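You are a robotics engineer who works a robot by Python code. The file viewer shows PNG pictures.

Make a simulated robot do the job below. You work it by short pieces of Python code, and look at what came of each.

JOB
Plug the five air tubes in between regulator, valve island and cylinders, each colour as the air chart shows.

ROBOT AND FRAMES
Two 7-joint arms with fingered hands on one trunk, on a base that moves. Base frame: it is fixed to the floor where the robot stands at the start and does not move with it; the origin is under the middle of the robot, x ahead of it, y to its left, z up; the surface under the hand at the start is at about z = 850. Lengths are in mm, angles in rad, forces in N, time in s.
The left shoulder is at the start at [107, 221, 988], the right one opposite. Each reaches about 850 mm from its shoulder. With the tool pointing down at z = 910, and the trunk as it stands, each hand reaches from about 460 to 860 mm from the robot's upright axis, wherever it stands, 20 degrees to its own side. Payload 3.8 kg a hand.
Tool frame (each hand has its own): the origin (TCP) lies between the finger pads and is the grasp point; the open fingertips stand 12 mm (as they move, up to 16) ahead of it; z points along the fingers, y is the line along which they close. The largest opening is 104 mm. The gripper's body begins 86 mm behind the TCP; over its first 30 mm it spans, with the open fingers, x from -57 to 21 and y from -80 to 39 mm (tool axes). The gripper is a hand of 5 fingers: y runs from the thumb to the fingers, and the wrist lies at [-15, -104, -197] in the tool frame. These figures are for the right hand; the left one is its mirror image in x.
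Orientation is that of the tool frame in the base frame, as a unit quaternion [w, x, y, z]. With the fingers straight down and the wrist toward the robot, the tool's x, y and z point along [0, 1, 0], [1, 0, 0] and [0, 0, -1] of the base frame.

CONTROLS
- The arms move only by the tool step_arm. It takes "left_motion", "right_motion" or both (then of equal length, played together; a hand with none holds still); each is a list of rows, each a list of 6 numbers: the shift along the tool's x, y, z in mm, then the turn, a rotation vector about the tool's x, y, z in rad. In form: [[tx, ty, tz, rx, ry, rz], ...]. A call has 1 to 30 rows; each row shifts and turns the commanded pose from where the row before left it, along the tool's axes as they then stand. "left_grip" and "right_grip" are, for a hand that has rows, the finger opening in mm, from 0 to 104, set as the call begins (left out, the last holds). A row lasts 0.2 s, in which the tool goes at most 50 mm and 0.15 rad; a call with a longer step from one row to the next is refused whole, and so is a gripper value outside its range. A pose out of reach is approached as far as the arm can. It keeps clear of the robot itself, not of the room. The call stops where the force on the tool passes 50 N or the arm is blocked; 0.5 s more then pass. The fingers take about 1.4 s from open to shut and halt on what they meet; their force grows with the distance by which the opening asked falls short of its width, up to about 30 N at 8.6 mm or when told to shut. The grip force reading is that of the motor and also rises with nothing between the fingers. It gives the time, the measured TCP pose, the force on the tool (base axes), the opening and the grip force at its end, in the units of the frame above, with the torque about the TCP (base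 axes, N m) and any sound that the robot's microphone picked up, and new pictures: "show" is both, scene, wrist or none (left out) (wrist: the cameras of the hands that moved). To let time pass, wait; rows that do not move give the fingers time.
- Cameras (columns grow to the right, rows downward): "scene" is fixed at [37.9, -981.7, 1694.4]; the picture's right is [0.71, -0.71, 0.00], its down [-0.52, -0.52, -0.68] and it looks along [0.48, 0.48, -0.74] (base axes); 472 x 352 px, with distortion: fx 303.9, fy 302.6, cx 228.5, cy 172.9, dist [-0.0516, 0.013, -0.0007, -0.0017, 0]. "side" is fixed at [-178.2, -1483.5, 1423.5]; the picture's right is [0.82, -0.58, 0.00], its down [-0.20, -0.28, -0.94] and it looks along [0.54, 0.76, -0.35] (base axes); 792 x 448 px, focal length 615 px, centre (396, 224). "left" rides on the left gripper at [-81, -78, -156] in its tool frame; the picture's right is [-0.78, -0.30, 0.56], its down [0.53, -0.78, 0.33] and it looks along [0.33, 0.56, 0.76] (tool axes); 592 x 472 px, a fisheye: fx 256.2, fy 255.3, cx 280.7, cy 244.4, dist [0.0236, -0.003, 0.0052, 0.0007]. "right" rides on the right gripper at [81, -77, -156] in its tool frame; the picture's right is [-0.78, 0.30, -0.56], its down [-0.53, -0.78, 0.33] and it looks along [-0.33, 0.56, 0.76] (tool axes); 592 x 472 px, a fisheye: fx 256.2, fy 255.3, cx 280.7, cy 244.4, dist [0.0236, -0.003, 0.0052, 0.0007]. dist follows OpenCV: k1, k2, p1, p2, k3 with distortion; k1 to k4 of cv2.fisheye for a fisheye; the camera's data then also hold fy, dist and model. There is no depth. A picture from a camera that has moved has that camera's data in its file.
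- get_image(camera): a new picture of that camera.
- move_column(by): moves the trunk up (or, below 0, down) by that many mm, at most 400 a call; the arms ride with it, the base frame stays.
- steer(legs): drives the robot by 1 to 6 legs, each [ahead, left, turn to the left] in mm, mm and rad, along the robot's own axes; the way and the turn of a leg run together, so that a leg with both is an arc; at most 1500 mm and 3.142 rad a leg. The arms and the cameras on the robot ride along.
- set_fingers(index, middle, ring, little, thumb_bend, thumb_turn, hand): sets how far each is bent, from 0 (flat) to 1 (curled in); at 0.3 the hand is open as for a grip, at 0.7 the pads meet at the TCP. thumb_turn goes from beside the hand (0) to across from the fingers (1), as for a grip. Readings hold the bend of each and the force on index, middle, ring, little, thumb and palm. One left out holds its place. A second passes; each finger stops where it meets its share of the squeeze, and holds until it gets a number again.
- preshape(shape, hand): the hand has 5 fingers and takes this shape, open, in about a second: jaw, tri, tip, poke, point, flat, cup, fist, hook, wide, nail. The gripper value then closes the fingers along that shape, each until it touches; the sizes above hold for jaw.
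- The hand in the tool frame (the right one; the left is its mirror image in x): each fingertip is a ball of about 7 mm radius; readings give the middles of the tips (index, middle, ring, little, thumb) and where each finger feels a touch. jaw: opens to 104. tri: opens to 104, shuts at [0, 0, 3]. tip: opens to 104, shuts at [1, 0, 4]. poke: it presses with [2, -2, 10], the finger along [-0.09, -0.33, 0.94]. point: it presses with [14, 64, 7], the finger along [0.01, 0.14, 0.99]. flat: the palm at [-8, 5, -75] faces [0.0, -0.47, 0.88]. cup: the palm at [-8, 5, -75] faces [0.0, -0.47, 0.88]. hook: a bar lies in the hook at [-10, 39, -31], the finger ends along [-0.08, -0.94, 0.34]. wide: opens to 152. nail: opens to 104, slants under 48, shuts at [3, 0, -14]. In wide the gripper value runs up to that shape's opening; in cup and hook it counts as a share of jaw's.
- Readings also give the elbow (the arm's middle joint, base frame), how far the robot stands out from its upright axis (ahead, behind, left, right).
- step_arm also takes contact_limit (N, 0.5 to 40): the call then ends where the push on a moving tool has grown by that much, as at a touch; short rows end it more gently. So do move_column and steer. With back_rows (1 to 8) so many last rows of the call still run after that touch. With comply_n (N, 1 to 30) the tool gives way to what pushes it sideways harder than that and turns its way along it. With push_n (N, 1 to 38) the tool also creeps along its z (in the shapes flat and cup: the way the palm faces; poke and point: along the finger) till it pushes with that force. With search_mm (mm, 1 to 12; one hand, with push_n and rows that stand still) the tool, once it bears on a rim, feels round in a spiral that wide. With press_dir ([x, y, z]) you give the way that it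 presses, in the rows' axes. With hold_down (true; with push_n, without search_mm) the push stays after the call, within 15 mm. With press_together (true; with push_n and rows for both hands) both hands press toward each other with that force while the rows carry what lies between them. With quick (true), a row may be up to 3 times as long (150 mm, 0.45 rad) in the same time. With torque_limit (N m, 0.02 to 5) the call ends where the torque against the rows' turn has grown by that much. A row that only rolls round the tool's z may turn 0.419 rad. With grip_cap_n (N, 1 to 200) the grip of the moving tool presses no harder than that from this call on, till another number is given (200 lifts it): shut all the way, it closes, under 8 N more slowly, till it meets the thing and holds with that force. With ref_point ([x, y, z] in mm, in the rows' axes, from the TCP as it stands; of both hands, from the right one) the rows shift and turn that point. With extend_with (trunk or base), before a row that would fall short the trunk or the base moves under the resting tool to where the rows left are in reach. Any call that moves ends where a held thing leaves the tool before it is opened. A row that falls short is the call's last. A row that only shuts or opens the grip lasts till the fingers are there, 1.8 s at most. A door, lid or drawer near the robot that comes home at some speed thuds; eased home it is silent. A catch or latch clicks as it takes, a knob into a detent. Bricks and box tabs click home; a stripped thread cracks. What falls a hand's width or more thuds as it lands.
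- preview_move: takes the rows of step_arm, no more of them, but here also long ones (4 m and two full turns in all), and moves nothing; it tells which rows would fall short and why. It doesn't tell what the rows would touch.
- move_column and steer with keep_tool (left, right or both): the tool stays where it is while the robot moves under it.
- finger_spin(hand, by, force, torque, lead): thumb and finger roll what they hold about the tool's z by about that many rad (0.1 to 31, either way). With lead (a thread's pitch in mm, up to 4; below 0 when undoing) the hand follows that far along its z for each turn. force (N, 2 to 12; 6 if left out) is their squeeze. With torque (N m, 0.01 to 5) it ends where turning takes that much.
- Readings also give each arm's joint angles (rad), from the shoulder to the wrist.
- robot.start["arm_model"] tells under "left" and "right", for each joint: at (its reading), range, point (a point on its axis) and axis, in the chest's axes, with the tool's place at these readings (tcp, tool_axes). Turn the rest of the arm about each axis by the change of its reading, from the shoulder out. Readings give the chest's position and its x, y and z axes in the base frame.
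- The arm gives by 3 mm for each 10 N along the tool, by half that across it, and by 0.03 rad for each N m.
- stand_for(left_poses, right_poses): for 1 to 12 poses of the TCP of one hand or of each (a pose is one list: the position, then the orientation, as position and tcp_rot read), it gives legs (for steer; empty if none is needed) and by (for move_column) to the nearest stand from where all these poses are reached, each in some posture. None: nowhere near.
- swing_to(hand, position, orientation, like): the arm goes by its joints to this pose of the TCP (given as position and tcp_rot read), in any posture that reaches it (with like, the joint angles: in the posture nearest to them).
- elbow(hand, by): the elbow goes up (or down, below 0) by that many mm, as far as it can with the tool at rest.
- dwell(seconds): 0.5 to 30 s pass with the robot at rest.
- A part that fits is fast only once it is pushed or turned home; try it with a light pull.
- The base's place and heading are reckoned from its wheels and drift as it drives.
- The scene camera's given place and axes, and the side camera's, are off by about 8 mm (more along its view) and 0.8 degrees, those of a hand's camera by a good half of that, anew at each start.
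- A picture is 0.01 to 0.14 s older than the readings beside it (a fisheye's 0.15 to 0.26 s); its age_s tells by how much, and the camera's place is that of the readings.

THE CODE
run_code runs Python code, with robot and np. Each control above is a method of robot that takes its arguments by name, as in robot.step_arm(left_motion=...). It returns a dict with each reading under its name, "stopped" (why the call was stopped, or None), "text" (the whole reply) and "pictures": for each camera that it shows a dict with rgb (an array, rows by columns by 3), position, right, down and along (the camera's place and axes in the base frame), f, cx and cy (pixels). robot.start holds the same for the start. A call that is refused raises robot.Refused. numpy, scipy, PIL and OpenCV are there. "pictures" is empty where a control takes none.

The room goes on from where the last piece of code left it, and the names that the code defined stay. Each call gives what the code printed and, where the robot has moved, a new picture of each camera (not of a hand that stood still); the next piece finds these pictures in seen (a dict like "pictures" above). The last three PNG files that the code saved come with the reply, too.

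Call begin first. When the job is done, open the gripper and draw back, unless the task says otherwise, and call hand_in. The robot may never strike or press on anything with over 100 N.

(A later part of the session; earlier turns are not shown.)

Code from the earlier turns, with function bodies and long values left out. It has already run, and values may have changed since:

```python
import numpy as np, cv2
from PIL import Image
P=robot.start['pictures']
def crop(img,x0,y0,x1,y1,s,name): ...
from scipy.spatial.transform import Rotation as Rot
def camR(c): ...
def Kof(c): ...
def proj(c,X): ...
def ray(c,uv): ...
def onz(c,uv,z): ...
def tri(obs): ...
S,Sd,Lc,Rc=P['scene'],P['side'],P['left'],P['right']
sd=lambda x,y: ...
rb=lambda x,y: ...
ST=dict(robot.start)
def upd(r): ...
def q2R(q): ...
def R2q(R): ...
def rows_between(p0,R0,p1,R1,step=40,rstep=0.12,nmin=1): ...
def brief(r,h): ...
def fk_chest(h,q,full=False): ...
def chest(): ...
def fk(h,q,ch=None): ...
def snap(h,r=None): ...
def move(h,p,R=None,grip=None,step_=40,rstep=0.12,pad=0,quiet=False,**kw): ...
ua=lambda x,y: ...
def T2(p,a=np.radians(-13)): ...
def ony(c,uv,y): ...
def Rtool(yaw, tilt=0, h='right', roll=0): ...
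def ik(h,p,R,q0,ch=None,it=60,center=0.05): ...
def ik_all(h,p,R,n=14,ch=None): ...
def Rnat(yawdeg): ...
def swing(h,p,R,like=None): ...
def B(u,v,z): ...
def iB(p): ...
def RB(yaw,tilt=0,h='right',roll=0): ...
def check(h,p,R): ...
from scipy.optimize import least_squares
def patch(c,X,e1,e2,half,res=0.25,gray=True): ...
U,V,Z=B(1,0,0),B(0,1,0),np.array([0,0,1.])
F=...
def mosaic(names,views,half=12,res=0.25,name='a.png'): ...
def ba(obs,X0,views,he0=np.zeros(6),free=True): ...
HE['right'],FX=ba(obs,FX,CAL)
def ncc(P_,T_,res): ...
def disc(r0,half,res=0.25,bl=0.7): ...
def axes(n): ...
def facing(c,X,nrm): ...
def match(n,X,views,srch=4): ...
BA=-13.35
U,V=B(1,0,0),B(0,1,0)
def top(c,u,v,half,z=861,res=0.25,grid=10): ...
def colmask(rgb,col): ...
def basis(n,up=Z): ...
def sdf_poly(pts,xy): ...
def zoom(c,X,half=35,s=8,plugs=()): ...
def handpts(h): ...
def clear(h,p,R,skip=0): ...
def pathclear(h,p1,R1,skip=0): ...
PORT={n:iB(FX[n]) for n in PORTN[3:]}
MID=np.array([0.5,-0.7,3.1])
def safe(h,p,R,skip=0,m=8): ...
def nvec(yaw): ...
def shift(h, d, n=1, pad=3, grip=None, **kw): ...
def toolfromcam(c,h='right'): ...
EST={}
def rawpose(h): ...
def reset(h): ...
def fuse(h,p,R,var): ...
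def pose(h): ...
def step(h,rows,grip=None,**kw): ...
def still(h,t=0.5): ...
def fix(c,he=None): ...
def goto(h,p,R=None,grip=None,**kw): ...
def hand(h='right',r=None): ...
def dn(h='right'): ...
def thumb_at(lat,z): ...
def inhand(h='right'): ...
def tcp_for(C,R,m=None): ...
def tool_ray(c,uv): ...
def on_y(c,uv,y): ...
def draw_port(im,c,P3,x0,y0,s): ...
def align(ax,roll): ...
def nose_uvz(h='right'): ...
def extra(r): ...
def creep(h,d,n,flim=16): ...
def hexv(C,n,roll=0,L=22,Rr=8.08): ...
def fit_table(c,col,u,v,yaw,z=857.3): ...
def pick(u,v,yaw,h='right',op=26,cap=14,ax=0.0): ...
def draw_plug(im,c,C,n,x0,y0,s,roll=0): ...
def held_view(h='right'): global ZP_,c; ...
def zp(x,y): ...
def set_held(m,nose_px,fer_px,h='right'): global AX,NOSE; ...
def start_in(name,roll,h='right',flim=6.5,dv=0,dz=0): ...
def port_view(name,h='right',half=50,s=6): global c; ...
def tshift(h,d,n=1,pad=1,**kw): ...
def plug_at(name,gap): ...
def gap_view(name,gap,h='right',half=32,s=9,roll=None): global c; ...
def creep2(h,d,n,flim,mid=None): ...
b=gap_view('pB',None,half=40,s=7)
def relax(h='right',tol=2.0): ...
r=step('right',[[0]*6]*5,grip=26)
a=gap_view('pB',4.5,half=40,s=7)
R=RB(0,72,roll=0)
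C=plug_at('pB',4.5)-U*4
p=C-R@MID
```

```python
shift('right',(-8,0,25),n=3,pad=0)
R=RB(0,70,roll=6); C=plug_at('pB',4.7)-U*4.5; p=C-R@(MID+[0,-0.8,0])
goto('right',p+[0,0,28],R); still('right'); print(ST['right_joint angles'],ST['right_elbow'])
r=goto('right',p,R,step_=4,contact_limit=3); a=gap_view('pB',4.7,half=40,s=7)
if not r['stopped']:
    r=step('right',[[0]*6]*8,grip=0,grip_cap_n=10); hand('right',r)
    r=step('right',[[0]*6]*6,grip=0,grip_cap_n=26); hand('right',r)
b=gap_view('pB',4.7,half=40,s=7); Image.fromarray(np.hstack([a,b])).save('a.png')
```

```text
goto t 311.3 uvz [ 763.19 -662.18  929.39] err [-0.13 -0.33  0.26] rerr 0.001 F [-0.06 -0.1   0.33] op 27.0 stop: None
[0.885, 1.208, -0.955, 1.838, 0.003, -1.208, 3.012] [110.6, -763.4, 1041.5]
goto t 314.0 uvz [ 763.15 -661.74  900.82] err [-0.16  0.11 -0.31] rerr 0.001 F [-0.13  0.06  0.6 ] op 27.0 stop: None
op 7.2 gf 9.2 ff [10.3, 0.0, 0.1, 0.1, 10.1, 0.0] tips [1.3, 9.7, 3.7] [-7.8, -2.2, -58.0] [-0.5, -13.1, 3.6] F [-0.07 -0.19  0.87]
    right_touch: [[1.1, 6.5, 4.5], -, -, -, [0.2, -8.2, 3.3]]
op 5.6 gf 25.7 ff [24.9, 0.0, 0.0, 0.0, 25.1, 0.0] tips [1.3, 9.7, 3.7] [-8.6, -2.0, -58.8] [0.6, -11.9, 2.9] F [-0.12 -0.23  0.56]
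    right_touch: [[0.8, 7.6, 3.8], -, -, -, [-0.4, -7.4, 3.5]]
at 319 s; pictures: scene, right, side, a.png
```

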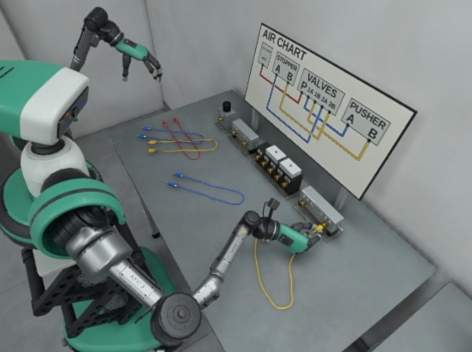

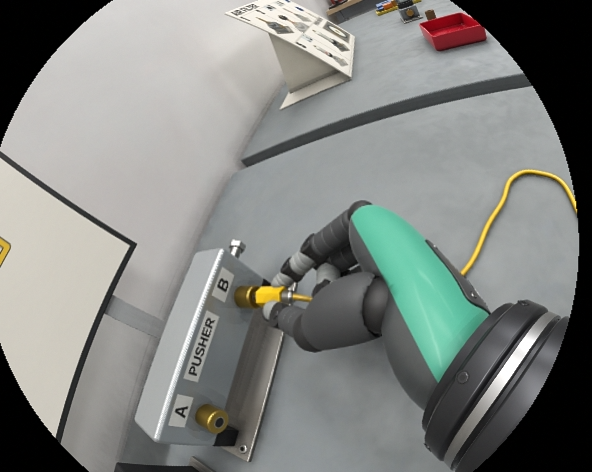

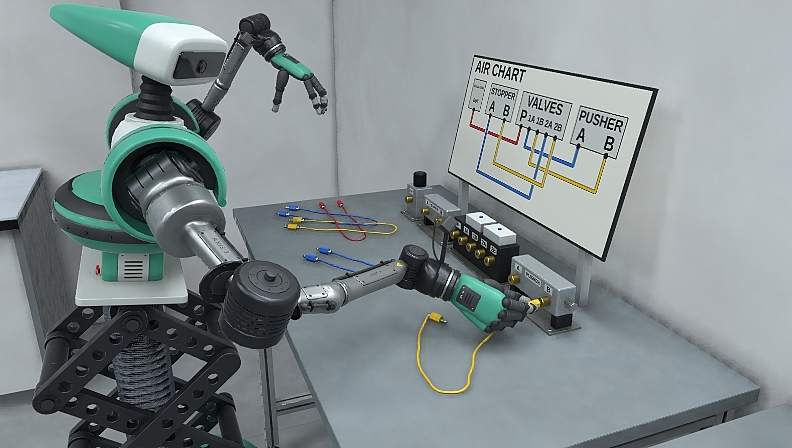

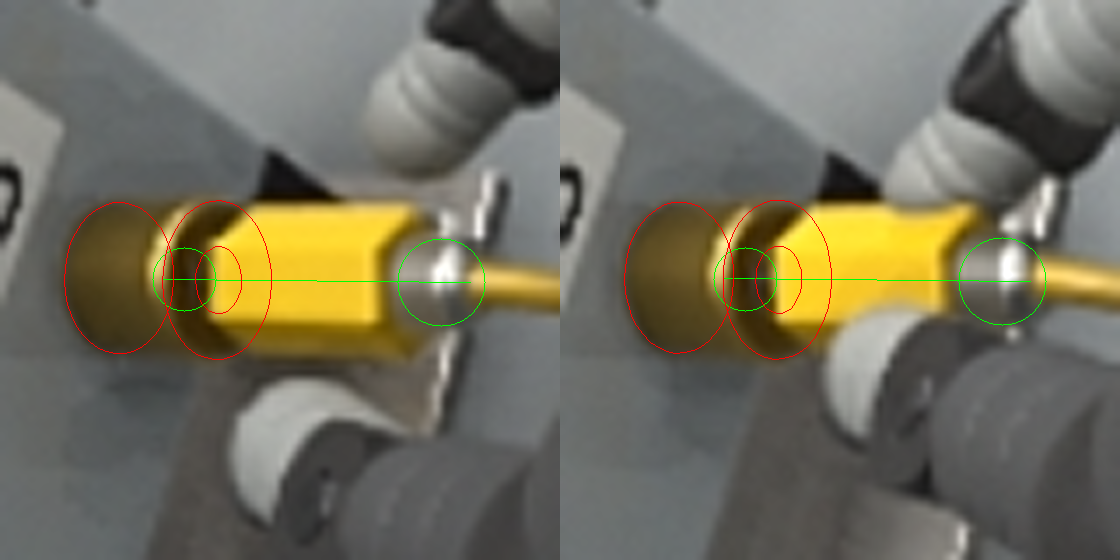

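```python
r=creep2('right',(4,0,0),1,22)
r=creep2('right',(2,0,0),10,26)
print(ST['right_joint angles'])
b=gap_view('pB',None,half=40,s=7); Image.fromarray(b).save('a.png')
```

```text
[ 766.8  -660.55  899.27] F [-6.12  1.59  0.8 ] op 5.6 [1.3 9.7 3.7] [ -1.  -11.9   3.8] 25.1 26.7 []
[ 766.34 -659.68  899.76] F [-11.96   0.45   0.48] op 5.7 [1.3 9.7 3.7] [ -2.1 -11.9   3.2] 26.1 27.3 []
[ 766.77 -659.78  899.67] F [-14.35   1.64   1.56] op 5.7 [1.3 9.7 3.7] [ -2.1 -11.9   3.2] 25.9 28.3 []
[ 768.43 -661.55  899.86] F [-17.08   1.24   2.31] op 5.7 [1.3 9.7 3.7] [ -2.1 -11.9   3.2] 26.2 28.5 []
[ 771.42 -660.48  899.2 ] F [-14.65   0.92   2.68] op 5.6 [1.3 9.7 3.7] [ -3.1 -11.6   3.1] 26.5 28.1 ['heard: snap']
[0.639, 1.063, -0.681, 1.766, -0.117, -1.169, 2.915]
at 324 s; pictures: scene, right, side, a.png
```

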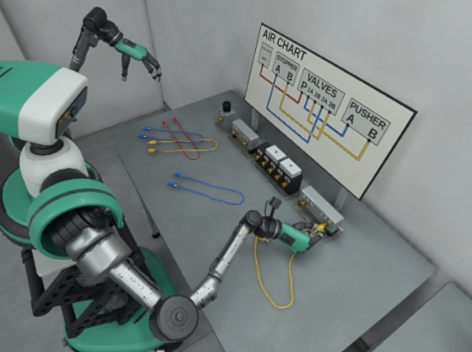

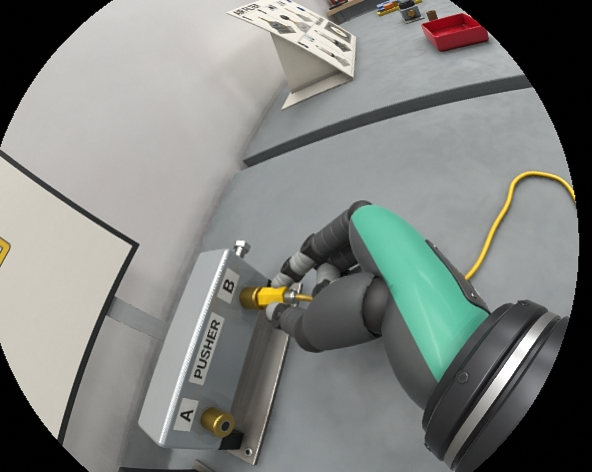

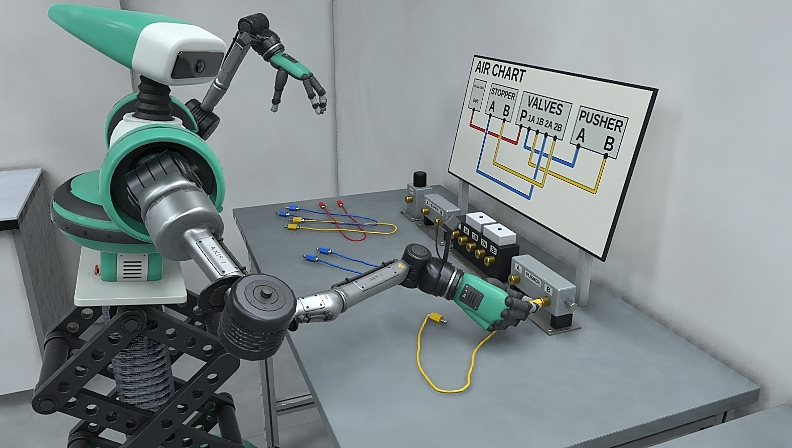

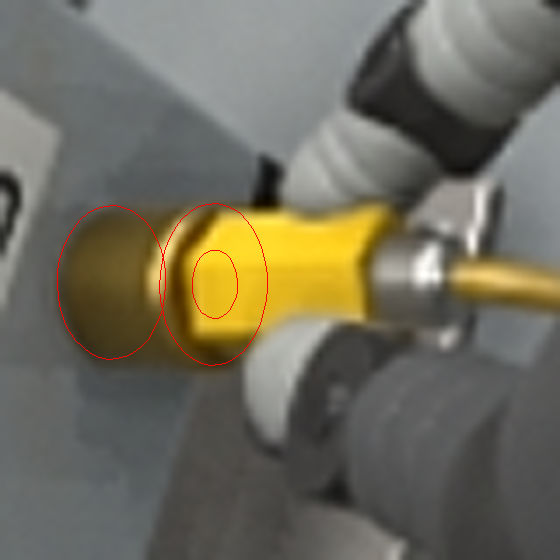

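```python
r=creep2('right',(2,0,0),1,26)
relax()
r=creep2('right',(-1.5,0,0),5,8)
relax()
r=step('right',[[0]*6]*5,grip=26); reset('right'); hand('right',r)
shift('right',(-6,0,35),n=3,pad=0)
R=RB(0,15,roll=20); p=B(735,PORT['pB'][1]+10,940); safe('right',p,R); goto('right',p,R)
Image.fromarray(gap_view('pB',1)).save('a.png')
```

```text
[ 771.93 -660.46  899.5 ] F [-17.02   1.58   2.4 ] op 5.7 [1.3 9.7 3.7] [ -3.1 -11.6   3.1] 26.4 28.9 []
relax [-5.29 -0.07  1.72]
relax [-0.9   0.01  2.73]
[ 770.27 -660.71  899.74] F [ 2.61 -0.39  3.03] op 5.4 [1.6 9.6 4. ] [ -2.  -12.1   3.1] 25.7 25.4 []
[ 770.15 -660.63  899.84] F [ 4.95 -0.81  2.08] op 5.4 [1.6 9.6 4. ] [ -2.  -12.1   3.1] 25.6 24.8 []
[ 770.17 -660.27  899.44] F [ 7.74 -0.69  1.8 ] op 5.4 [1.6 9.6 4. ] [ -1.2 -12.    3.5] 25.3 24.3 []
[ 769.71 -660.07  899.04] F [ 9.97 -1.01  2.11] op 5.4 [1.6 9.6 4. ] [ -1.2 -12.    3.5] 25.1 23.9 []
relax [ 3.09 -0.14  2.05]
relax [0.26 0.31 1.68]
op 26.6 gf 0.1 ff [0.0, 0.1, 0.0, 0.0, 0.0, 0.0] tips [0.4, 20.3, 3.7] [-7.8, -4.4, -46.7] [0.5, -21.0, 3.5] F [0.02 0.04 0.91]
goto t 338.0 uvz [ 734.43 -650.15  940.23] err [-0.57  0.15  0.23] rerr 0.002 F [-0.31 -0.13 -0.16] op 26.5 stop: None
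at 339 s; pictures: scene, right, side, a.png
```

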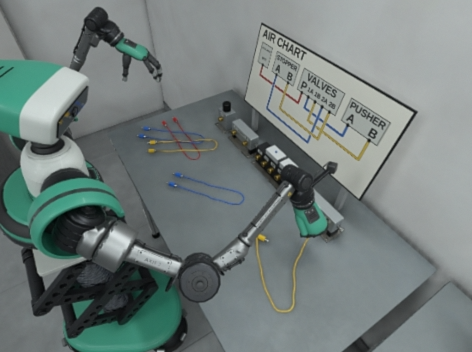

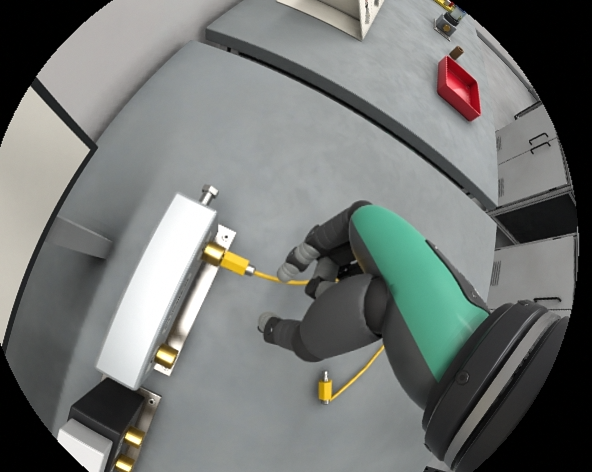

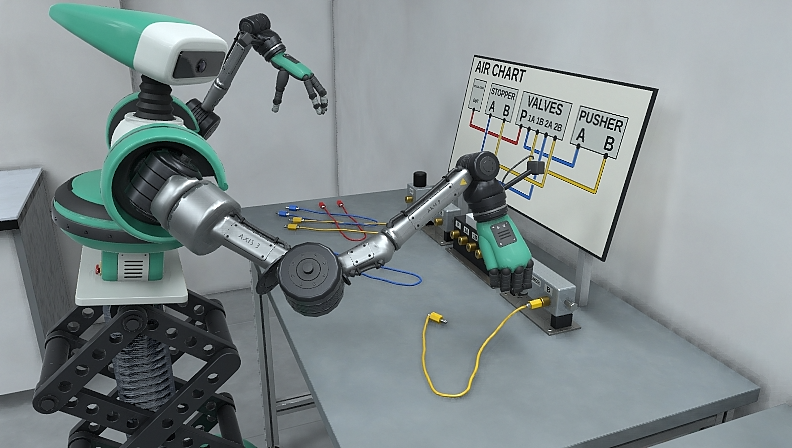

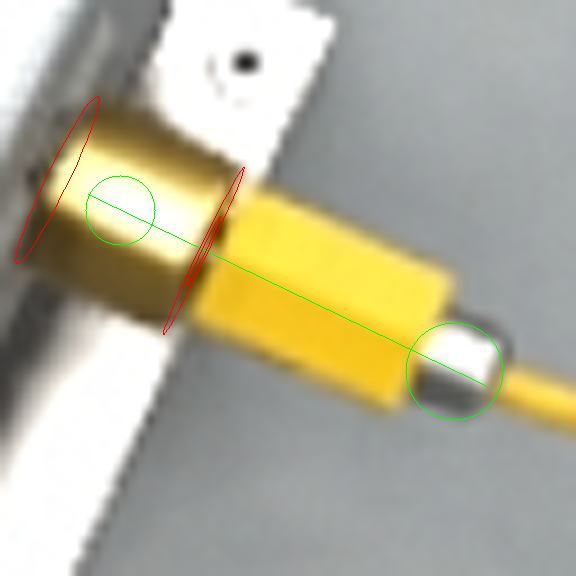

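```python
r=upd(robot.elbow(hand='right',by=90)); reset('right'); print(r['right_joint angles'],r['right_elbow'])
cl0=dict(P['left']); R0=q2R(robot.start['left_tcp_rot']); p0=np.array(robot.start['left_position'])
Rn=Rnat(-35); pn=np.array([400.6,258.6,1200.1]); cl=dict(cl0); cl['position']=pn+Rn@R0.T@(cl0['position']-p0)
for k in('right','down','along'): cl[k]=Rn@R0.T@cl0[k]
print('leg foot',iB(onz(cl,(427,301),0)),'corner',iB(onz(cl,(415,262),850)))
for uv,z in [((459,348),80),((463,335),230),((470,372),230),((480,290),230),((497,253),230),((508,246),80)]: print(uv,onz(cl,uv,z))
q=np.array([1.7,0.7,-1.7,1.2,1.2,-1.6,2.1])
def ikrel(X,Y,z,yaw,tilt,roll,q0=q):
    cp=np.array([16,0,1133.]); a=0.16; cR=Rot.from_rotvec([0,a,0]).as_matrix()
    qq,e,er,pts,mg=ik('right',np.array([X,Y,z]),Rtool(yaw,tilt,roll=roll),q0,(cp,cR),it=80); return 'e %.0f %.2f '%(e,er)+str(qq)+' elb '+str(pts[3].round())+' mg %.2f'%mg
for Y in(-400,-250,-100,0,100):
    print(Y,'s1',ikrel(648,Y,888,0,0,33)); print(Y,'s2',ikrel(648,Y,901,0,70,8)); print(Y,'s2b',ikrel(648,Y,901,0,66,22))
print('red',ikrel(525,165,844,88,0,0)); print('blue',ikrel(390,180,844,150,0,0))
```

```text
[1.531, 1.063, -1.204, 1.41, 1.075, -1.63, 1.993] [183.2, -755.0, 1102.8]
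leg foot [392.34 190.78   0.  ] corner [356.17 211.18 850.  ]
(459, 348) [179.26 234.03  80.  ]
(463, 335) [201.61 181.53 230.  ]
(470, 372) [103.71 298.65 230.  ]
(480, 290) [211.36 -11.05 230.  ]
(497, 253) [ 194.   -184.66  230.  ]
(508, 246) [ 137.45 -294.03   80.  ]
-400 s1 e 0 0.00 [ 1.65  0.63 -1.39  0.57  1.36 -1.58  1.51] elb [ 308. -370. 1111.] mg 0.43
-400 s2 e 0 0.00 [ 0.4   0.1   0.16  1.77 -0.51 -0.94  2.02] elb [ 153. -254.  852.] mg 0.50
-400 s2b e 0 0.00 [ 0.47  0.13  0.21  1.77 -0.24 -1.13  1.97] elb [ 171. -265.  861.] mg 0.53
-250 s1 e 0 0.00 [ 1.68  0.58 -1.53  0.94  1.46 -1.58  1.93] elb [ 315. -356. 1115.] mg 0.42
-250 s2 e 0 0.00 [ 0.41 -0.01 -0.18  1.78 -0.82 -1.15  2.29] elb [ 156. -213.  851.] mg 0.39
-250 s2b e 0 0.00 [ 0.46 -0.02 -0.11  1.82 -0.56 -1.26  2.23] elb [ 168. -211.  856.] mg 0.38
-100 s1 e 0 0.00 [ 1.69  0.29 -1.55  0.87  1.47 -1.59  2.15] elb [ 343. -276. 1116.] mg 0.41
-100 s2 e 0 0.00 [ 0.55 -0.14 -0.51  1.56 -1.   -1.38  2.54] elb [ 189. -167.  871.] mg 0.27
-100 s2b e 0 0.00 [ 0.56 -0.16 -0.42  1.64 -0.78 -1.42  2.51] elb [ 190. -163.  873.] mg 0.24
0 s1 e 0 0.00 [ 1.67 -0.04 -1.47  0.56  1.39 -1.62  2.17] elb [ 345. -180. 1112.] mg 0.36
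0 s2 e 0 0.00 [ 0.72 -0.27 -0.69  1.26 -1.   -1.52  2.72] elb [ 222. -125.  905.] mg 0.13
0 s2b e 0 0.00 [ 0.7  -0.27 -0.6   1.38 -0.82 -1.51  2.71] elb [ 218. -126.  902.] mg 0.13
100 s1 e 41 0.05 [ 1.66 -0.27 -1.39  0.33  1.29 -1.61  2.21] elb [ 329. -116. 1114.] mg 0.13
100 s2 e 44 0.07 [ 1.05 -0.4  -0.96  0.74 -0.72 -1.62  3.  ] elb [267. -85. 976.] mg 0.00
100 s2b e 14 0.02 [ 0.97 -0.4  -0.82  0.95 -0.66 -1.58  3.  ] elb [257. -87. 962.] mg 0.00
red e 0 0.00 [ 1.5  -0.09 -1.57  1.3   0.7  -1.45  1.49] elb [ 336. -164. 1062.] mg 0.31
blue e 0 0.00 [ 1.36  0.19 -1.5   1.8   0.86 -1.11  0.61] elb [ 329. -246. 1024.] mg 0.59
at 340 s; pictures: scene, side
```

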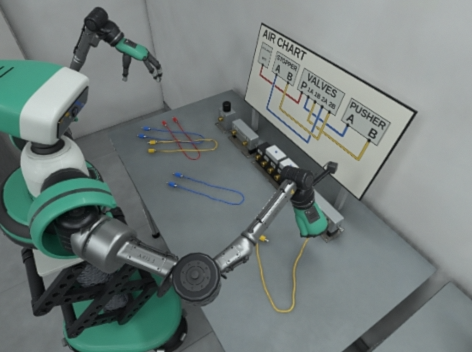

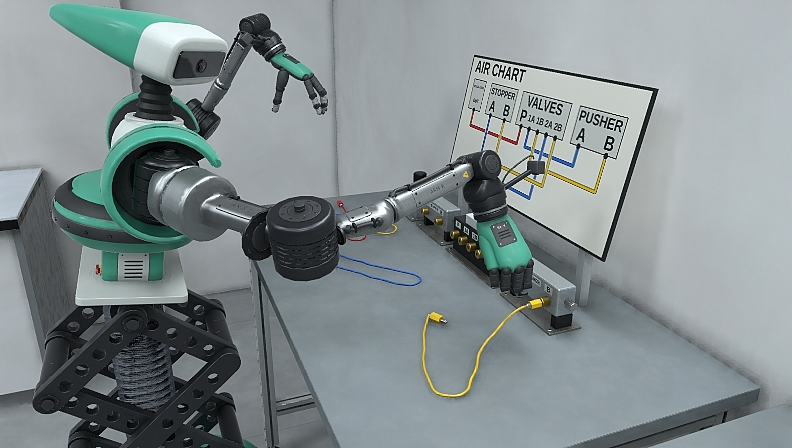

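```python
qf=np.array([1.7,0.7,-1.7,1.2,-1.94,1.6,-1.04])
for Y in(-450,-350,-250,-100):
    print(Y,'s1',ikrel(648,Y,888,0,0,33,qf)); print(Y,'s2',ikrel(648,Y,901,0,70,8,qf)); print(Y,'s2b',ikrel(648,Y,901,0,68,18,qf))
print('red',ikrel(525,65,844,88,0,0,qf)); print('blue',ikrel(390,80,844,150,0,0,qf)); print('blue2',ikrel(380,-250,844,128,0,0,qf)); print('y',ikrel(500,-330,844,-58,0,0,qf))
```

```text
-450 s1 e 7 0.00 [ 1.7   0.43 -1.57  0.05 -1.63  1.51 -1.95] elb [ 333. -316. 1119.] mg 0.01
-450 s2 e 29 0.16 [ 1.74  1.18 -2.04  1.72 -2.86  1.08  0.24] elb [ 191. -481. 1115.] mg 0.00
-450 s2b e 4 0.02 [ 1.43  1.25 -1.61  1.71 -2.86  0.99  0.08] elb [ 170. -489. 1091.] mg 0.00
-350 s1 e 0 0.00 [ 1.73  0.66 -1.65  0.77 -1.58  1.53 -1.46] elb [ 304. -376. 1125.] mg 0.48
-350 s2 e 8 0.04 [ 1.88  0.94 -2.22  1.8  -2.86  1.31  0.39] elb [ 247. -443. 1137.] mg 0.00
-350 s2b e 0 0.00 [ 1.65  1.07 -1.87  1.81 -2.86  1.22  0.25] elb [ 219. -463. 1105.] mg 0.00
-250 s1 e 0 0.00 [ 1.76  0.58 -1.68  0.94 -1.56  1.53 -1.21] elb [ 316. -356. 1130.] mg 0.48
-250 s2 e 0 0.00 [ 1.89  0.66 -2.24  1.78 -2.74  1.48  0.49] elb [ 300. -381. 1148.] mg 0.12
-250 s2b e 0 0.00 [ 1.83  0.77 -2.09  1.81 -2.72  1.39  0.46] elb [ 282. -406. 1135.] mg 0.14
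-100 s1 e 0 0.00 [ 1.76  0.29 -1.71  0.87 -1.52  1.53 -0.98] elb [ 343. -275. 1132.] mg 0.47
-100 s2 e 0 0.00 [ 1.91  0.17 -2.26  1.56 -2.43  1.59  0.61] elb [ 346. -247. 1160.] mg 0.30
-100 s2b e 0 0.00 [ 1.91  0.27 -2.19  1.61 -2.42  1.5   0.64] elb [ 342. -275. 1162.] mg 0.38
red e 0 0.00 [ 1.83  0.19 -1.91  1.65 -2.18  1.24 -1.45] elb [ 347. -250. 1145.] mg 0.60
blue e 0 0.00 [ 1.8   0.48 -1.9   2.07 -2.12  0.76 -2.35] elb [ 327. -332. 1137.] mg 0.44
blue2 e 0 0.01 [ 0.78  1.71 -0.98  2.39 -1.83  0.61 -3.  ] elb [  59. -514. 1150.] mg 0.00
y e 0 0.00 [ 1.86  0.7  -2.04  1.27 -1.38  1.88 -0.05] elb [ 295. -389. 1144.] mg 0.13
at 340 s; pictures: none, as the robot has not moved
```

```python
print('cabinet',iB(onz(Sd,(66,345),0)),iB(onz(Sd,(42,168),850)),'wall',iB(onz(cl,(225,378),0)),iB(onz(cl,(290,468),0)),iB(onz(cl,(340,243),0)))
# bench frame with offset
O=np.zeros(3)
FB={n:iB(FX[n]) for n in FX}
def B(u,v,z): a=np.radians(BA); return np.array([u*np.cos(a)-v*np.sin(a),u*np.sin(a)+v*np.cos(a),z])
p=B(600,-480,1050); R=RB(30,10,roll=10)
safe('right',p,R); goto('right',p,R); q=np.array(ST['right_joint angles']); print(q)
qf=q.copy(); qf[4]-=np.pi; qf[5]*=-1; qf[6]-=np.pi
try: swing('right',p,R,qf)
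except robot.Refused as e: print('refused',e)
reset('right')
```

```text
cabinet [-291.37 1201.54    0.  ] [-203.12  938.38  850.  ] wall [1009.21 1471.48    0.  ] [ 233.87 1436.92    0.  ] [1009.04  230.7     0.  ]
goto t 342.3 uvz [ 599.92 -480.11 1050.9 ] err [-0.08 -0.11  0.9 ] rerr 0.004 F [-0.31  0.35  0.13] op 26.5 stop: None
[ 1.76  1.09 -1.2   2.1   1.26 -1.98  1.98]
right 348.1 [473.8, -605.9, 1050.3] [1.894, 1.114, -1.342, 2.096, -1.834, 1.922, -1.143] [169.0, -757.4, 1155.2] None
at 348 s; pictures: scene, right, side
```

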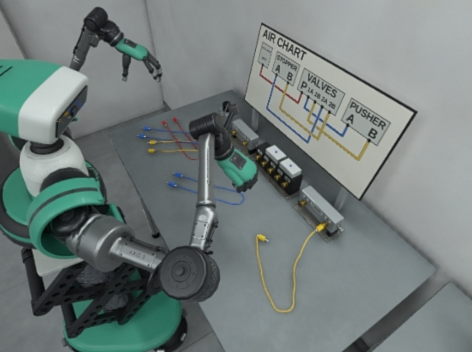

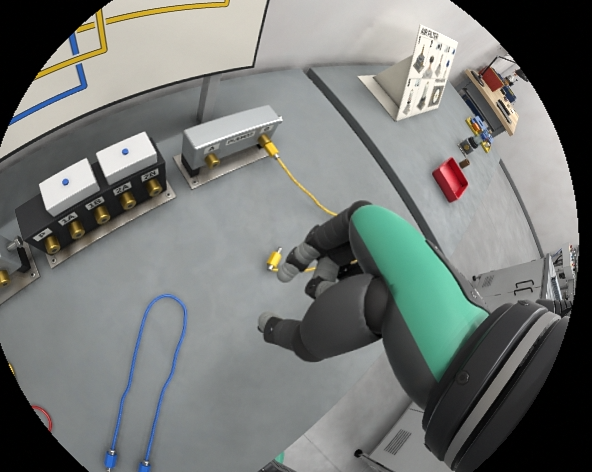

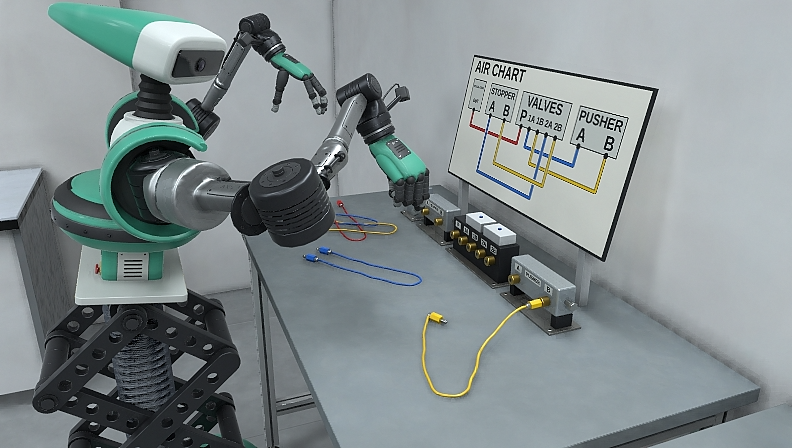

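```python
CORR=[np.eye(3),np.zeros(3)]
def rawpose(h): return CORR[0]@np.array(ST[h+'_position'],float)+CORR[1],CORR[0]@q2R(ST[h+'_tcp_rot'])
def xf(c,Rz,t):
    for k in('position','tp','ep'):
        if k in c: c[k]=Rz@c[k]+t
    for k in('right','down','along','tR','eR'):
        if k in c: c[k]=Rz@c[k]
def snap(h,r=None):
    r=r or upd(robot.get_image(camera=h))
    c=dict(r['pictures'][h]); xf(c,*CORR); c['hand']=h; c['tp'],c['tR']=rawpose(h); return c
def localize(views,srch=9,names=None):
    names=names or [n for n in F if n not in PLUGGED and n!='lpB']
    for it in range(3):
        ob=[(n,i,uv) for n in names for i,uv in match(n,FX[n],views,srch if it==0 else 3).items()]
        cs=[fix(c) for c in views]; c0=np.mean([FX[n] for n,i,uv in ob],0)
        def res(x):
            Rz=Rot.from_rotvec([0,0,x[2]*.01]).as_matrix()
            return np.r_[np.concatenate([proj(cs[i],Rz.T@(FX[n]-c0-[x[0],x[1],x[3]])+c0)[0]-uv for n,i,uv in ob]),x[3]*1.0,x[2]*.3]
        s=least_squares(res,np.zeros(4),loss='soft_l1',f_scale=.7); x=s.x
        Rz=Rot.from_rotvec([0,0,x[2]*.01]).as_matrix(); t=c0+[x[0],x[1],0]-Rz@c0
        CORR[0],CORR[1]=Rz@CORR[0],Rz@CORR[1]+t
        for c in views: xf(c,Rz,t)
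        for h in EST: EST[h][0]=Rz@EST[h][0]+t; EST[h][1]=Rz@EST[h][1]
        print('n',len(ob),'x',x,'rms %.2f'%np.sqrt(np.mean(s.fun[:-2]**2)))
    print(sorted(set((n) for n,i,uv in ob)))
PLUGGED=['pB']
r=upd(robot.steer(legs=[[0,280,0]])); reset('right'); reset('left'); print(r['stopped'],r['robot x, y, heading'],iB([*r['robot x, y, heading'][:2],0]))
LV=[]
for u,v,z,yaw,tilt,roll in [(670,-330,930,45,10,0),(680,-250,930,60,15,-20),(670,-180,930,45,15,-10),(670,-110,930,45,10,0)]:
    p,R=B(u,v,z),RB(yaw,tilt,roll=roll); safe('right',p,R); goto('right',p,R); LV.append(still('right')); print(ST['right_joint angles'],ST['right_elbow'])
localize(LV)
Image.fromarray(np.vstack([np.hstack([c['rgb'] for c in LV[:2]]),np.hstack([c['rgb'] for c in LV[2:]])])).save('a.png')
```

```text
stopped in leg 1: the robot was blocked (the scanner: something stands in the base's way); the commanded pose is now the measured one [120.2, 8.2, -0.204] [115.06  35.73   0.  ]
goto t 356.5 uvz [ 671.55 -331.23  930.19] err [ 1.55 -1.23  0.19] rerr 0.003 F [ 0.39 -0.46 -0.02] op 26.7 stop: None
[1.644, 1.358, -1.487, 1.944, -2.217, 1.332, -1.606] [164.0, -509.7, 1120.4]
goto t 358.2 uvz [ 679.99 -249.79  929.53] err [-0.01  0.21 -0.47] rerr 0.003 F [0.69 0.62 0.77] op 26.7 stop: None
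[1.527, 1.356, -1.539, 2.203, -2.733, 1.161, -1.408] [162.7, -510.0, 1111.6]
goto t 360.2 uvz [ 670.22 -179.69  929.97] err [ 0.22  0.31 -0.03] rerr 0.001 F [-0.29  0.22  0.14] op 26.7 stop: None
[1.583, 1.035, -1.513, 2.126, -2.529, 1.597, -1.175] [251.3, -483.9, 1103.6]
goto t 361.6 uvz [ 669.42 -109.5   930.22] err [-0.58  0.5   0.22] rerr 0.001 F [ 0.08  0.52 -0.33] op 26.7 stop: None
[1.637, 0.798, -1.477, 1.958, -2.286, 1.712, -1.185] [314.4, -447.3, 1110.1]
n 9 x [-0.08 -0.13 -0.37  0.19] rms 0.33
n 9 x [ 0.01  0.   -0.07  0.19] rms 0.33
n 9 x [ 0.   -0.   -0.01  0.19] rms 0.33
['1A', 'P', 'l1A', 'l1B', 'lP', 'vsL']
at 362 s; pictures: scene, right, left, side, a.png
```

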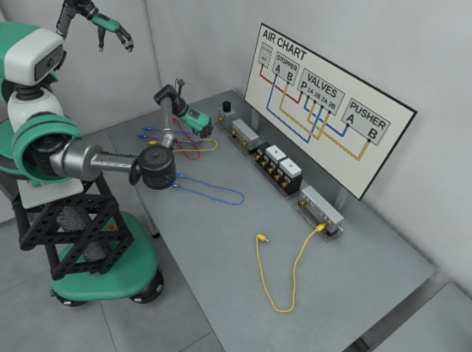

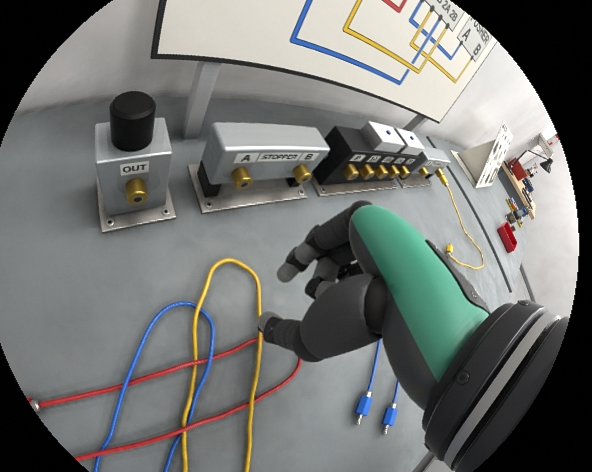

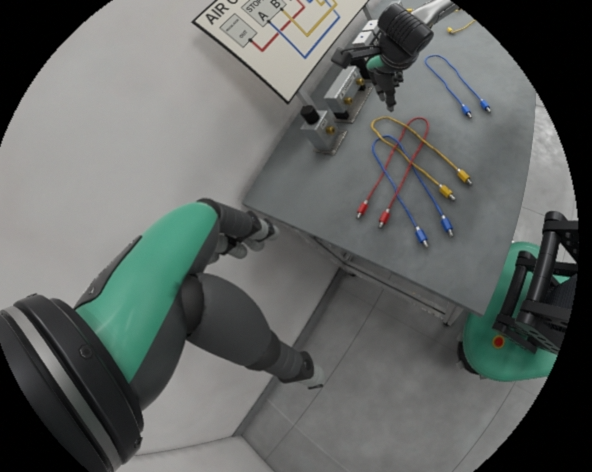

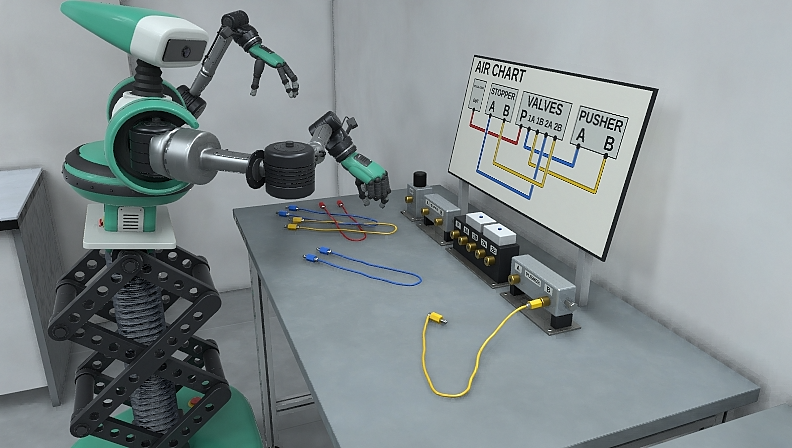

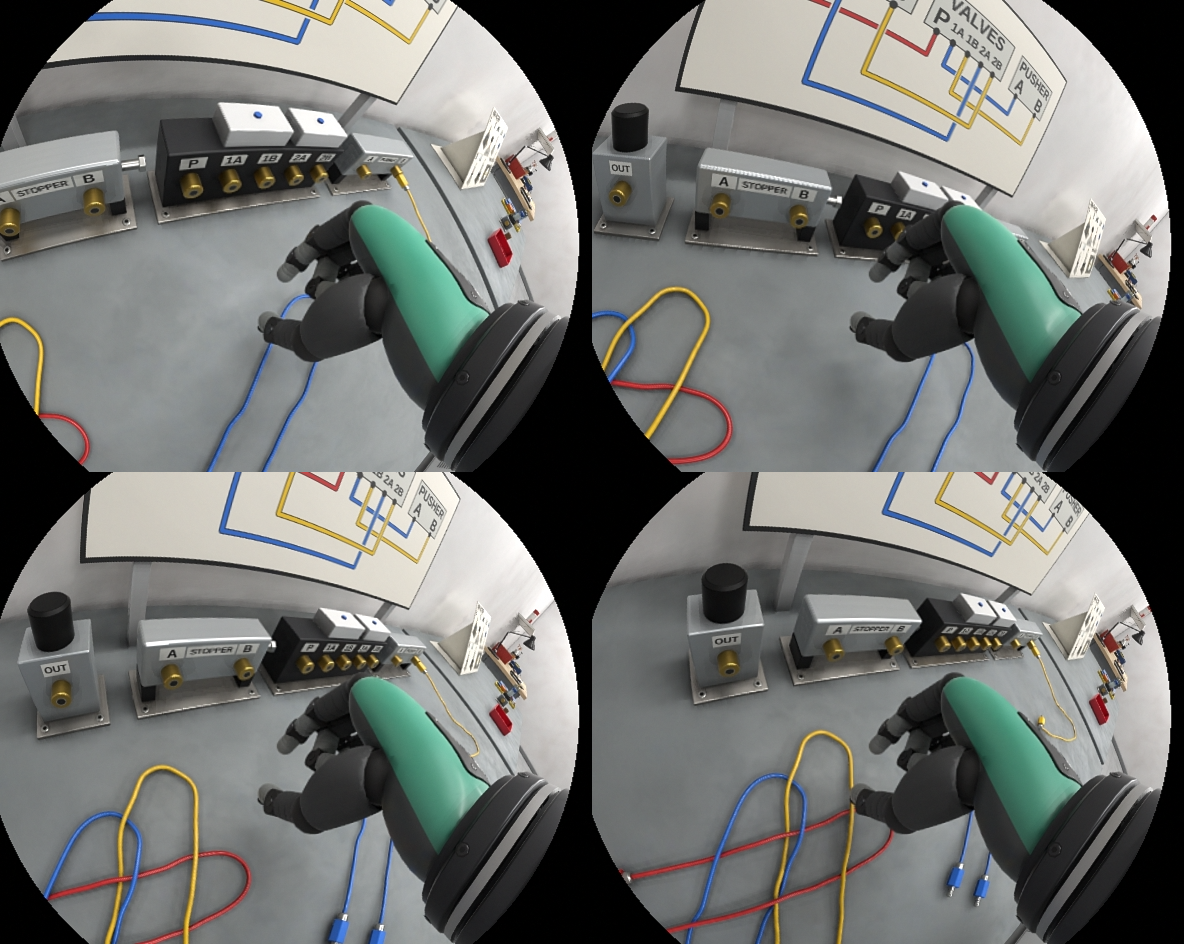

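```python
Ri=CORR[0].T; ti=-Ri@CORR[1]
for c_ in LV: xf(c_,Ri,ti)
for h in EST: EST[h][0]=Ri@EST[h][0]+ti; EST[h][1]=Ri@EST[h][1]
CORR[0],CORR[1]=np.eye(3),np.zeros(3)
NEW={'OUT':('v',{1:(25,198),2:(61,228),3:(136,196)}),'sA':('v',{0:(10,229),1:(127,210),2:(171,211),3:(242,183)}),'sB':('v',{0:(95,209),1:(207,219),2:(247,205)}),
'rsL':('h',{2:(47,256),3:(110,223)}),'rsR':('h',{1:(62,232),2:(100,248),3:(168,213)}),'ssL':('h',{1:(101,237),2:(142,236),3:(201,205)}),'ssR':('h',{0:(126,224),1:(218,248),2:(253,221)})}
for n,(t,o) in NEW.items():
    F[n]=(t,{}); X,e=tri([(fix(LV[i]),np.array(uv,float)) for i,uv in o.items()])
    for it in range(2):
        o2=match(n,X,LV)
        if len(o2)>=2: X,e=tri([(fix(LV[i]),uv) for i,uv in o2.items()])
    FX[n]=X; print(n,iB(X),list(o2),np.abs(e).max())
for n in('P','1A'):
    o2=match(n,FX[n],LV)
    for i,uv in o2.items(): print(n,i,iB(onz(fix(LV[i]),uv,900.7)))
p,R=B(600,-60,930),RB(80); safe('right',p,R); goto('right',p,R); c=still('right')
Image.fromarray(top(c,600,10,150,z=854,res=.3,grid=20)).save('a.png')
```

```text
OUT [786.4  -31.47 902.4 ] [1, 2, 3] 0.4
sA [ 786.43 -136.13  901.94] [0, 1, 2, 3] 0.4
sB [ 785.93 -215.72  902.48] [0, 1, 2] 0.2
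rsL [795.18  -1.75 859.94] [1, 3] 0.2
rsR [794.21 -61.13 860.45] [2, 3] 0.0
ssL [ 803.13 -107.2   847.31] [] 1.5
ssR [ 794.39 -241.33  860.13] [0, 2, 3] 0.2
P 0 [ 787.27 -305.42  900.7 ]
P 1 [ 787.28 -306.55  900.7 ]
1A 0 [ 787.19 -345.54  900.7 ]
goto t 363.8 uvz [599.92 -60.35 930.06] err [-0.08 -0.35  0.06] rerr 0.002 F [-0.17  0.15  0.22] op 26.7 stop: None
at 364 s; pictures: scene, right, side, a.png
```

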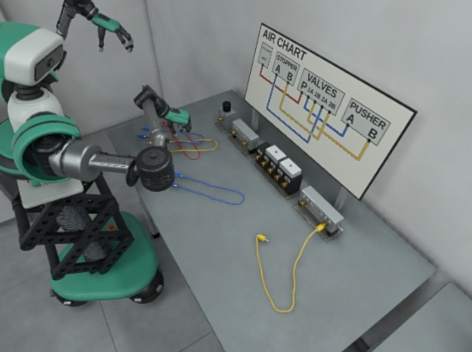

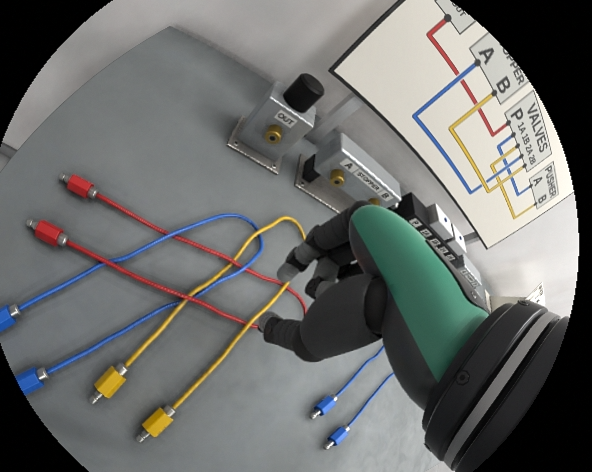

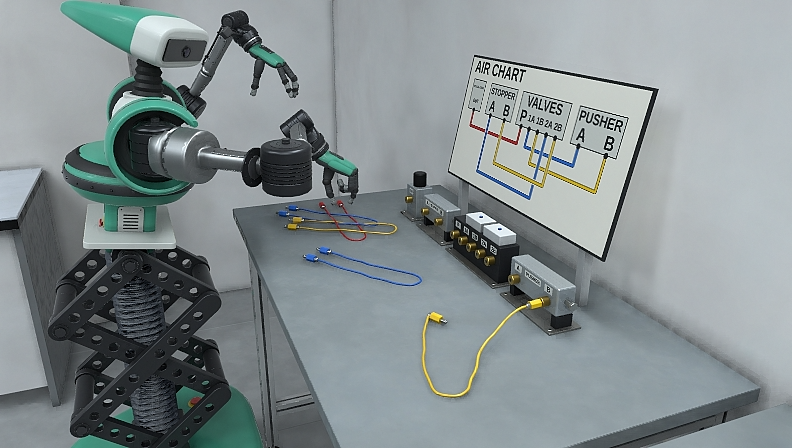

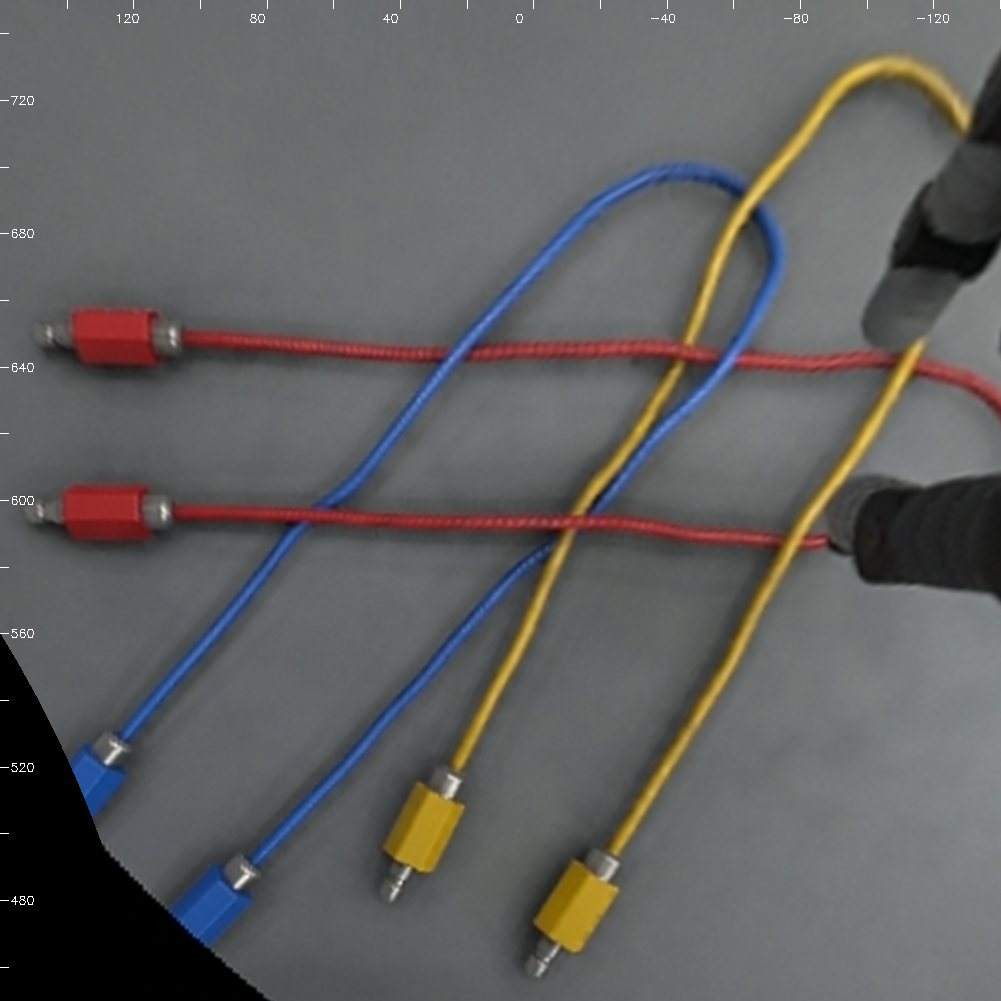

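```python
del F['ssL']
for n,v in(('OUT',-31.3),('sA',-136.0),('sB',-215.8)): PORT[n]=np.array([786.6,v,900.5])
for n in PORT: PORT[n][2]=900.5
def toshape(sh,op,h='right'):
    if ST[h+'_shape']!=sh: upd(robot.preshape(shape=sh,hand=h))
    return step(h,[[0]*6]*6,grip=op,grip_cap_n=200)
def look_plug(col,u,v,yaw,h='right',back=32,z=888,others=()):
    global c
    R=RB(yaw,0,h); p=B(u,v,z)-nvec(yaw)*back
    safe(h,p,R); goto(h,p,R); c=still(h); fs=[fit_table(c,col,u,v,yaw)]+[fit_table(c,*o) for o in others]
    for f in fs: print('plug',f)
    print(ST[h+'_joint angles'],ST[h+'_elbow'])
    im=zoom(fix(c),B(fs[0][0],fs[0][1],857.3),100,3,[(B(f[0],f[1],857.3),nvec(f[2])) for f in fs])[0]
    return fs,im
toshape('nail',27)
fs,im=look_plug('y',478,-12,146,others=[('y',502,33,152)])
Image.fromarray(im).save('a.png')
```

```text
goto t 370.6 uvz [503.79 -30.5  888.03] err [-0.74 -0.61  0.03] rerr 0.001 F [-0.08  0.57  0.25] op 27.5 stop: None
plug [480.54 -13.21 146.93]
plug [503.82  31.8  150.06]
[1.587, 1.14, -1.583, 2.386, -1.948, 0.906, -2.758] [225.8, -492.6, 1106.5]
at 371 s; pictures: scene, right, side, a.png
```

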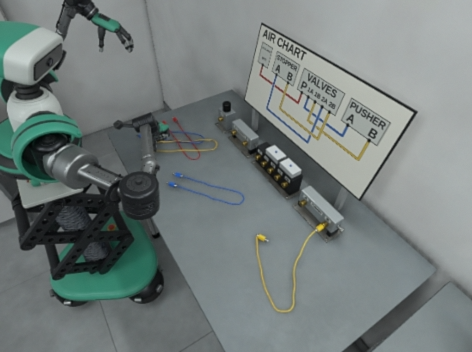

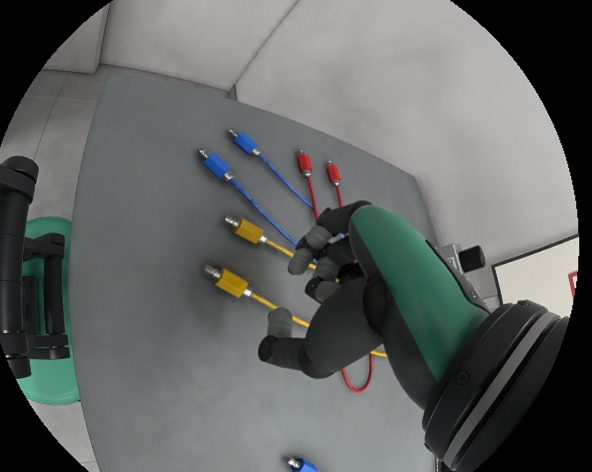

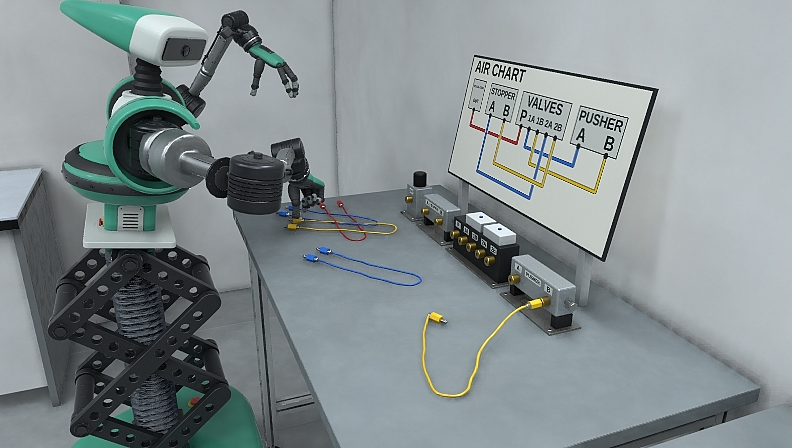

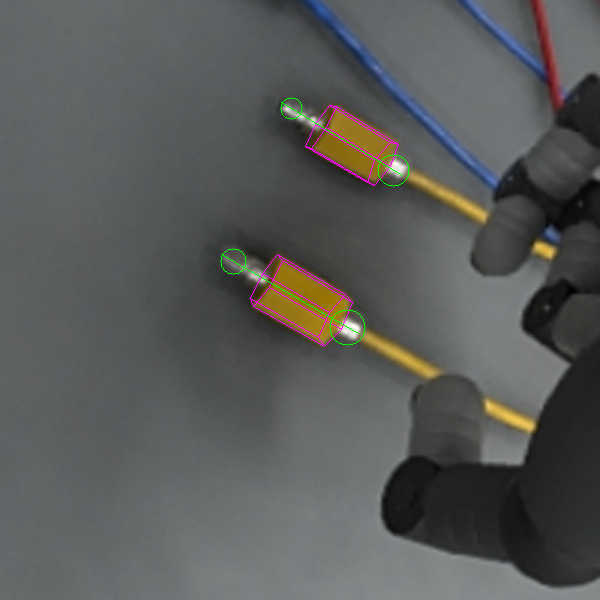

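```python
def slide(u,v,yaw,dist,h='right',finger=None):
    # slide the plug sideways by dist (>0: to its left) with the inner side of index (left) or thumb (right)
    n=nvec(yaw); lf=np.cross(Z,n); C=B(u,v,857); R=RB(yaw,0,h); sg=np.sign(dist)
    fi=(0 if dist>0 else 4) if finger is None else finger
    tipp=np.array([0.1,46.9,3.8]) if fi==0 else np.array([-0.2,-47.8,2.3])
    def at(lat,z): X=C+lf*lat-n*2; X[2]=z; return X-R@tipp
    goto(h,at(-sg*22,890),R,grip=80); step(h,[[0]*6]*4)
    r=goto(h,at(-sg*22,861.5),R,contact_limit=3,step_=6)
    if not r['stopped']: r=goto(h,at(dist-sg*13,861.5),R,contact_limit=5,step_=5)
    p=pose(h)[0]; goto(h,p-lf*sg*4+[0,0,26],R); step(h,[[0]*6]*6,grip=27)
    X=iB(C+lf*dist); return X[0],X[1],yaw
g=slide(*fs[0],20)
fs,im=look_plug('y',*g,others=[('y',*fs[1])])
Image.fromarray(im).save('a.png')
```

```text
goto t 372.2 uvz [468.42 -34.66 893.52] err [-0.29  0.56 -0.28] rerr 0.002 F [-0.45  0.03  0.28] op 82.6 stop: None
goto t 374.8 uvz [469.11 -35.36 865.48] err [ 0.39 -0.14  0.18] rerr 0.002 F [ 0.11  0.3  -0.13] op 83.3 stop: None
goto t 375.7 uvz [461.74 -45.78 866.11] err [ 8.85 13.74  0.81] rerr 0.006 F [0.1  0.44 0.6 ] op 83.3 stop: None
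goto t 376.6 uvz [466.59 -41.15 890.48] err [ 2.67  1.28 -1.63] rerr 0.011 F [-0.18  0.07  0.45] op 83.3 stop: None
goto t 380.1 uvz [495.68 -47.16 888.74] err [-0.77  0.26  0.74] rerr 0.004 F [ 0.4  -0.16  0.  ] op 27.8 stop: None
plug [478.41 -14.91 146.34]
plug [502.98  32.13 151.03]
[1.557, 1.225, -1.553, 2.419, -1.902, 0.885, -2.841] [201.4, -501.8, 1107.3]
at 381 s; pictures: scene, right, side, a.png
```

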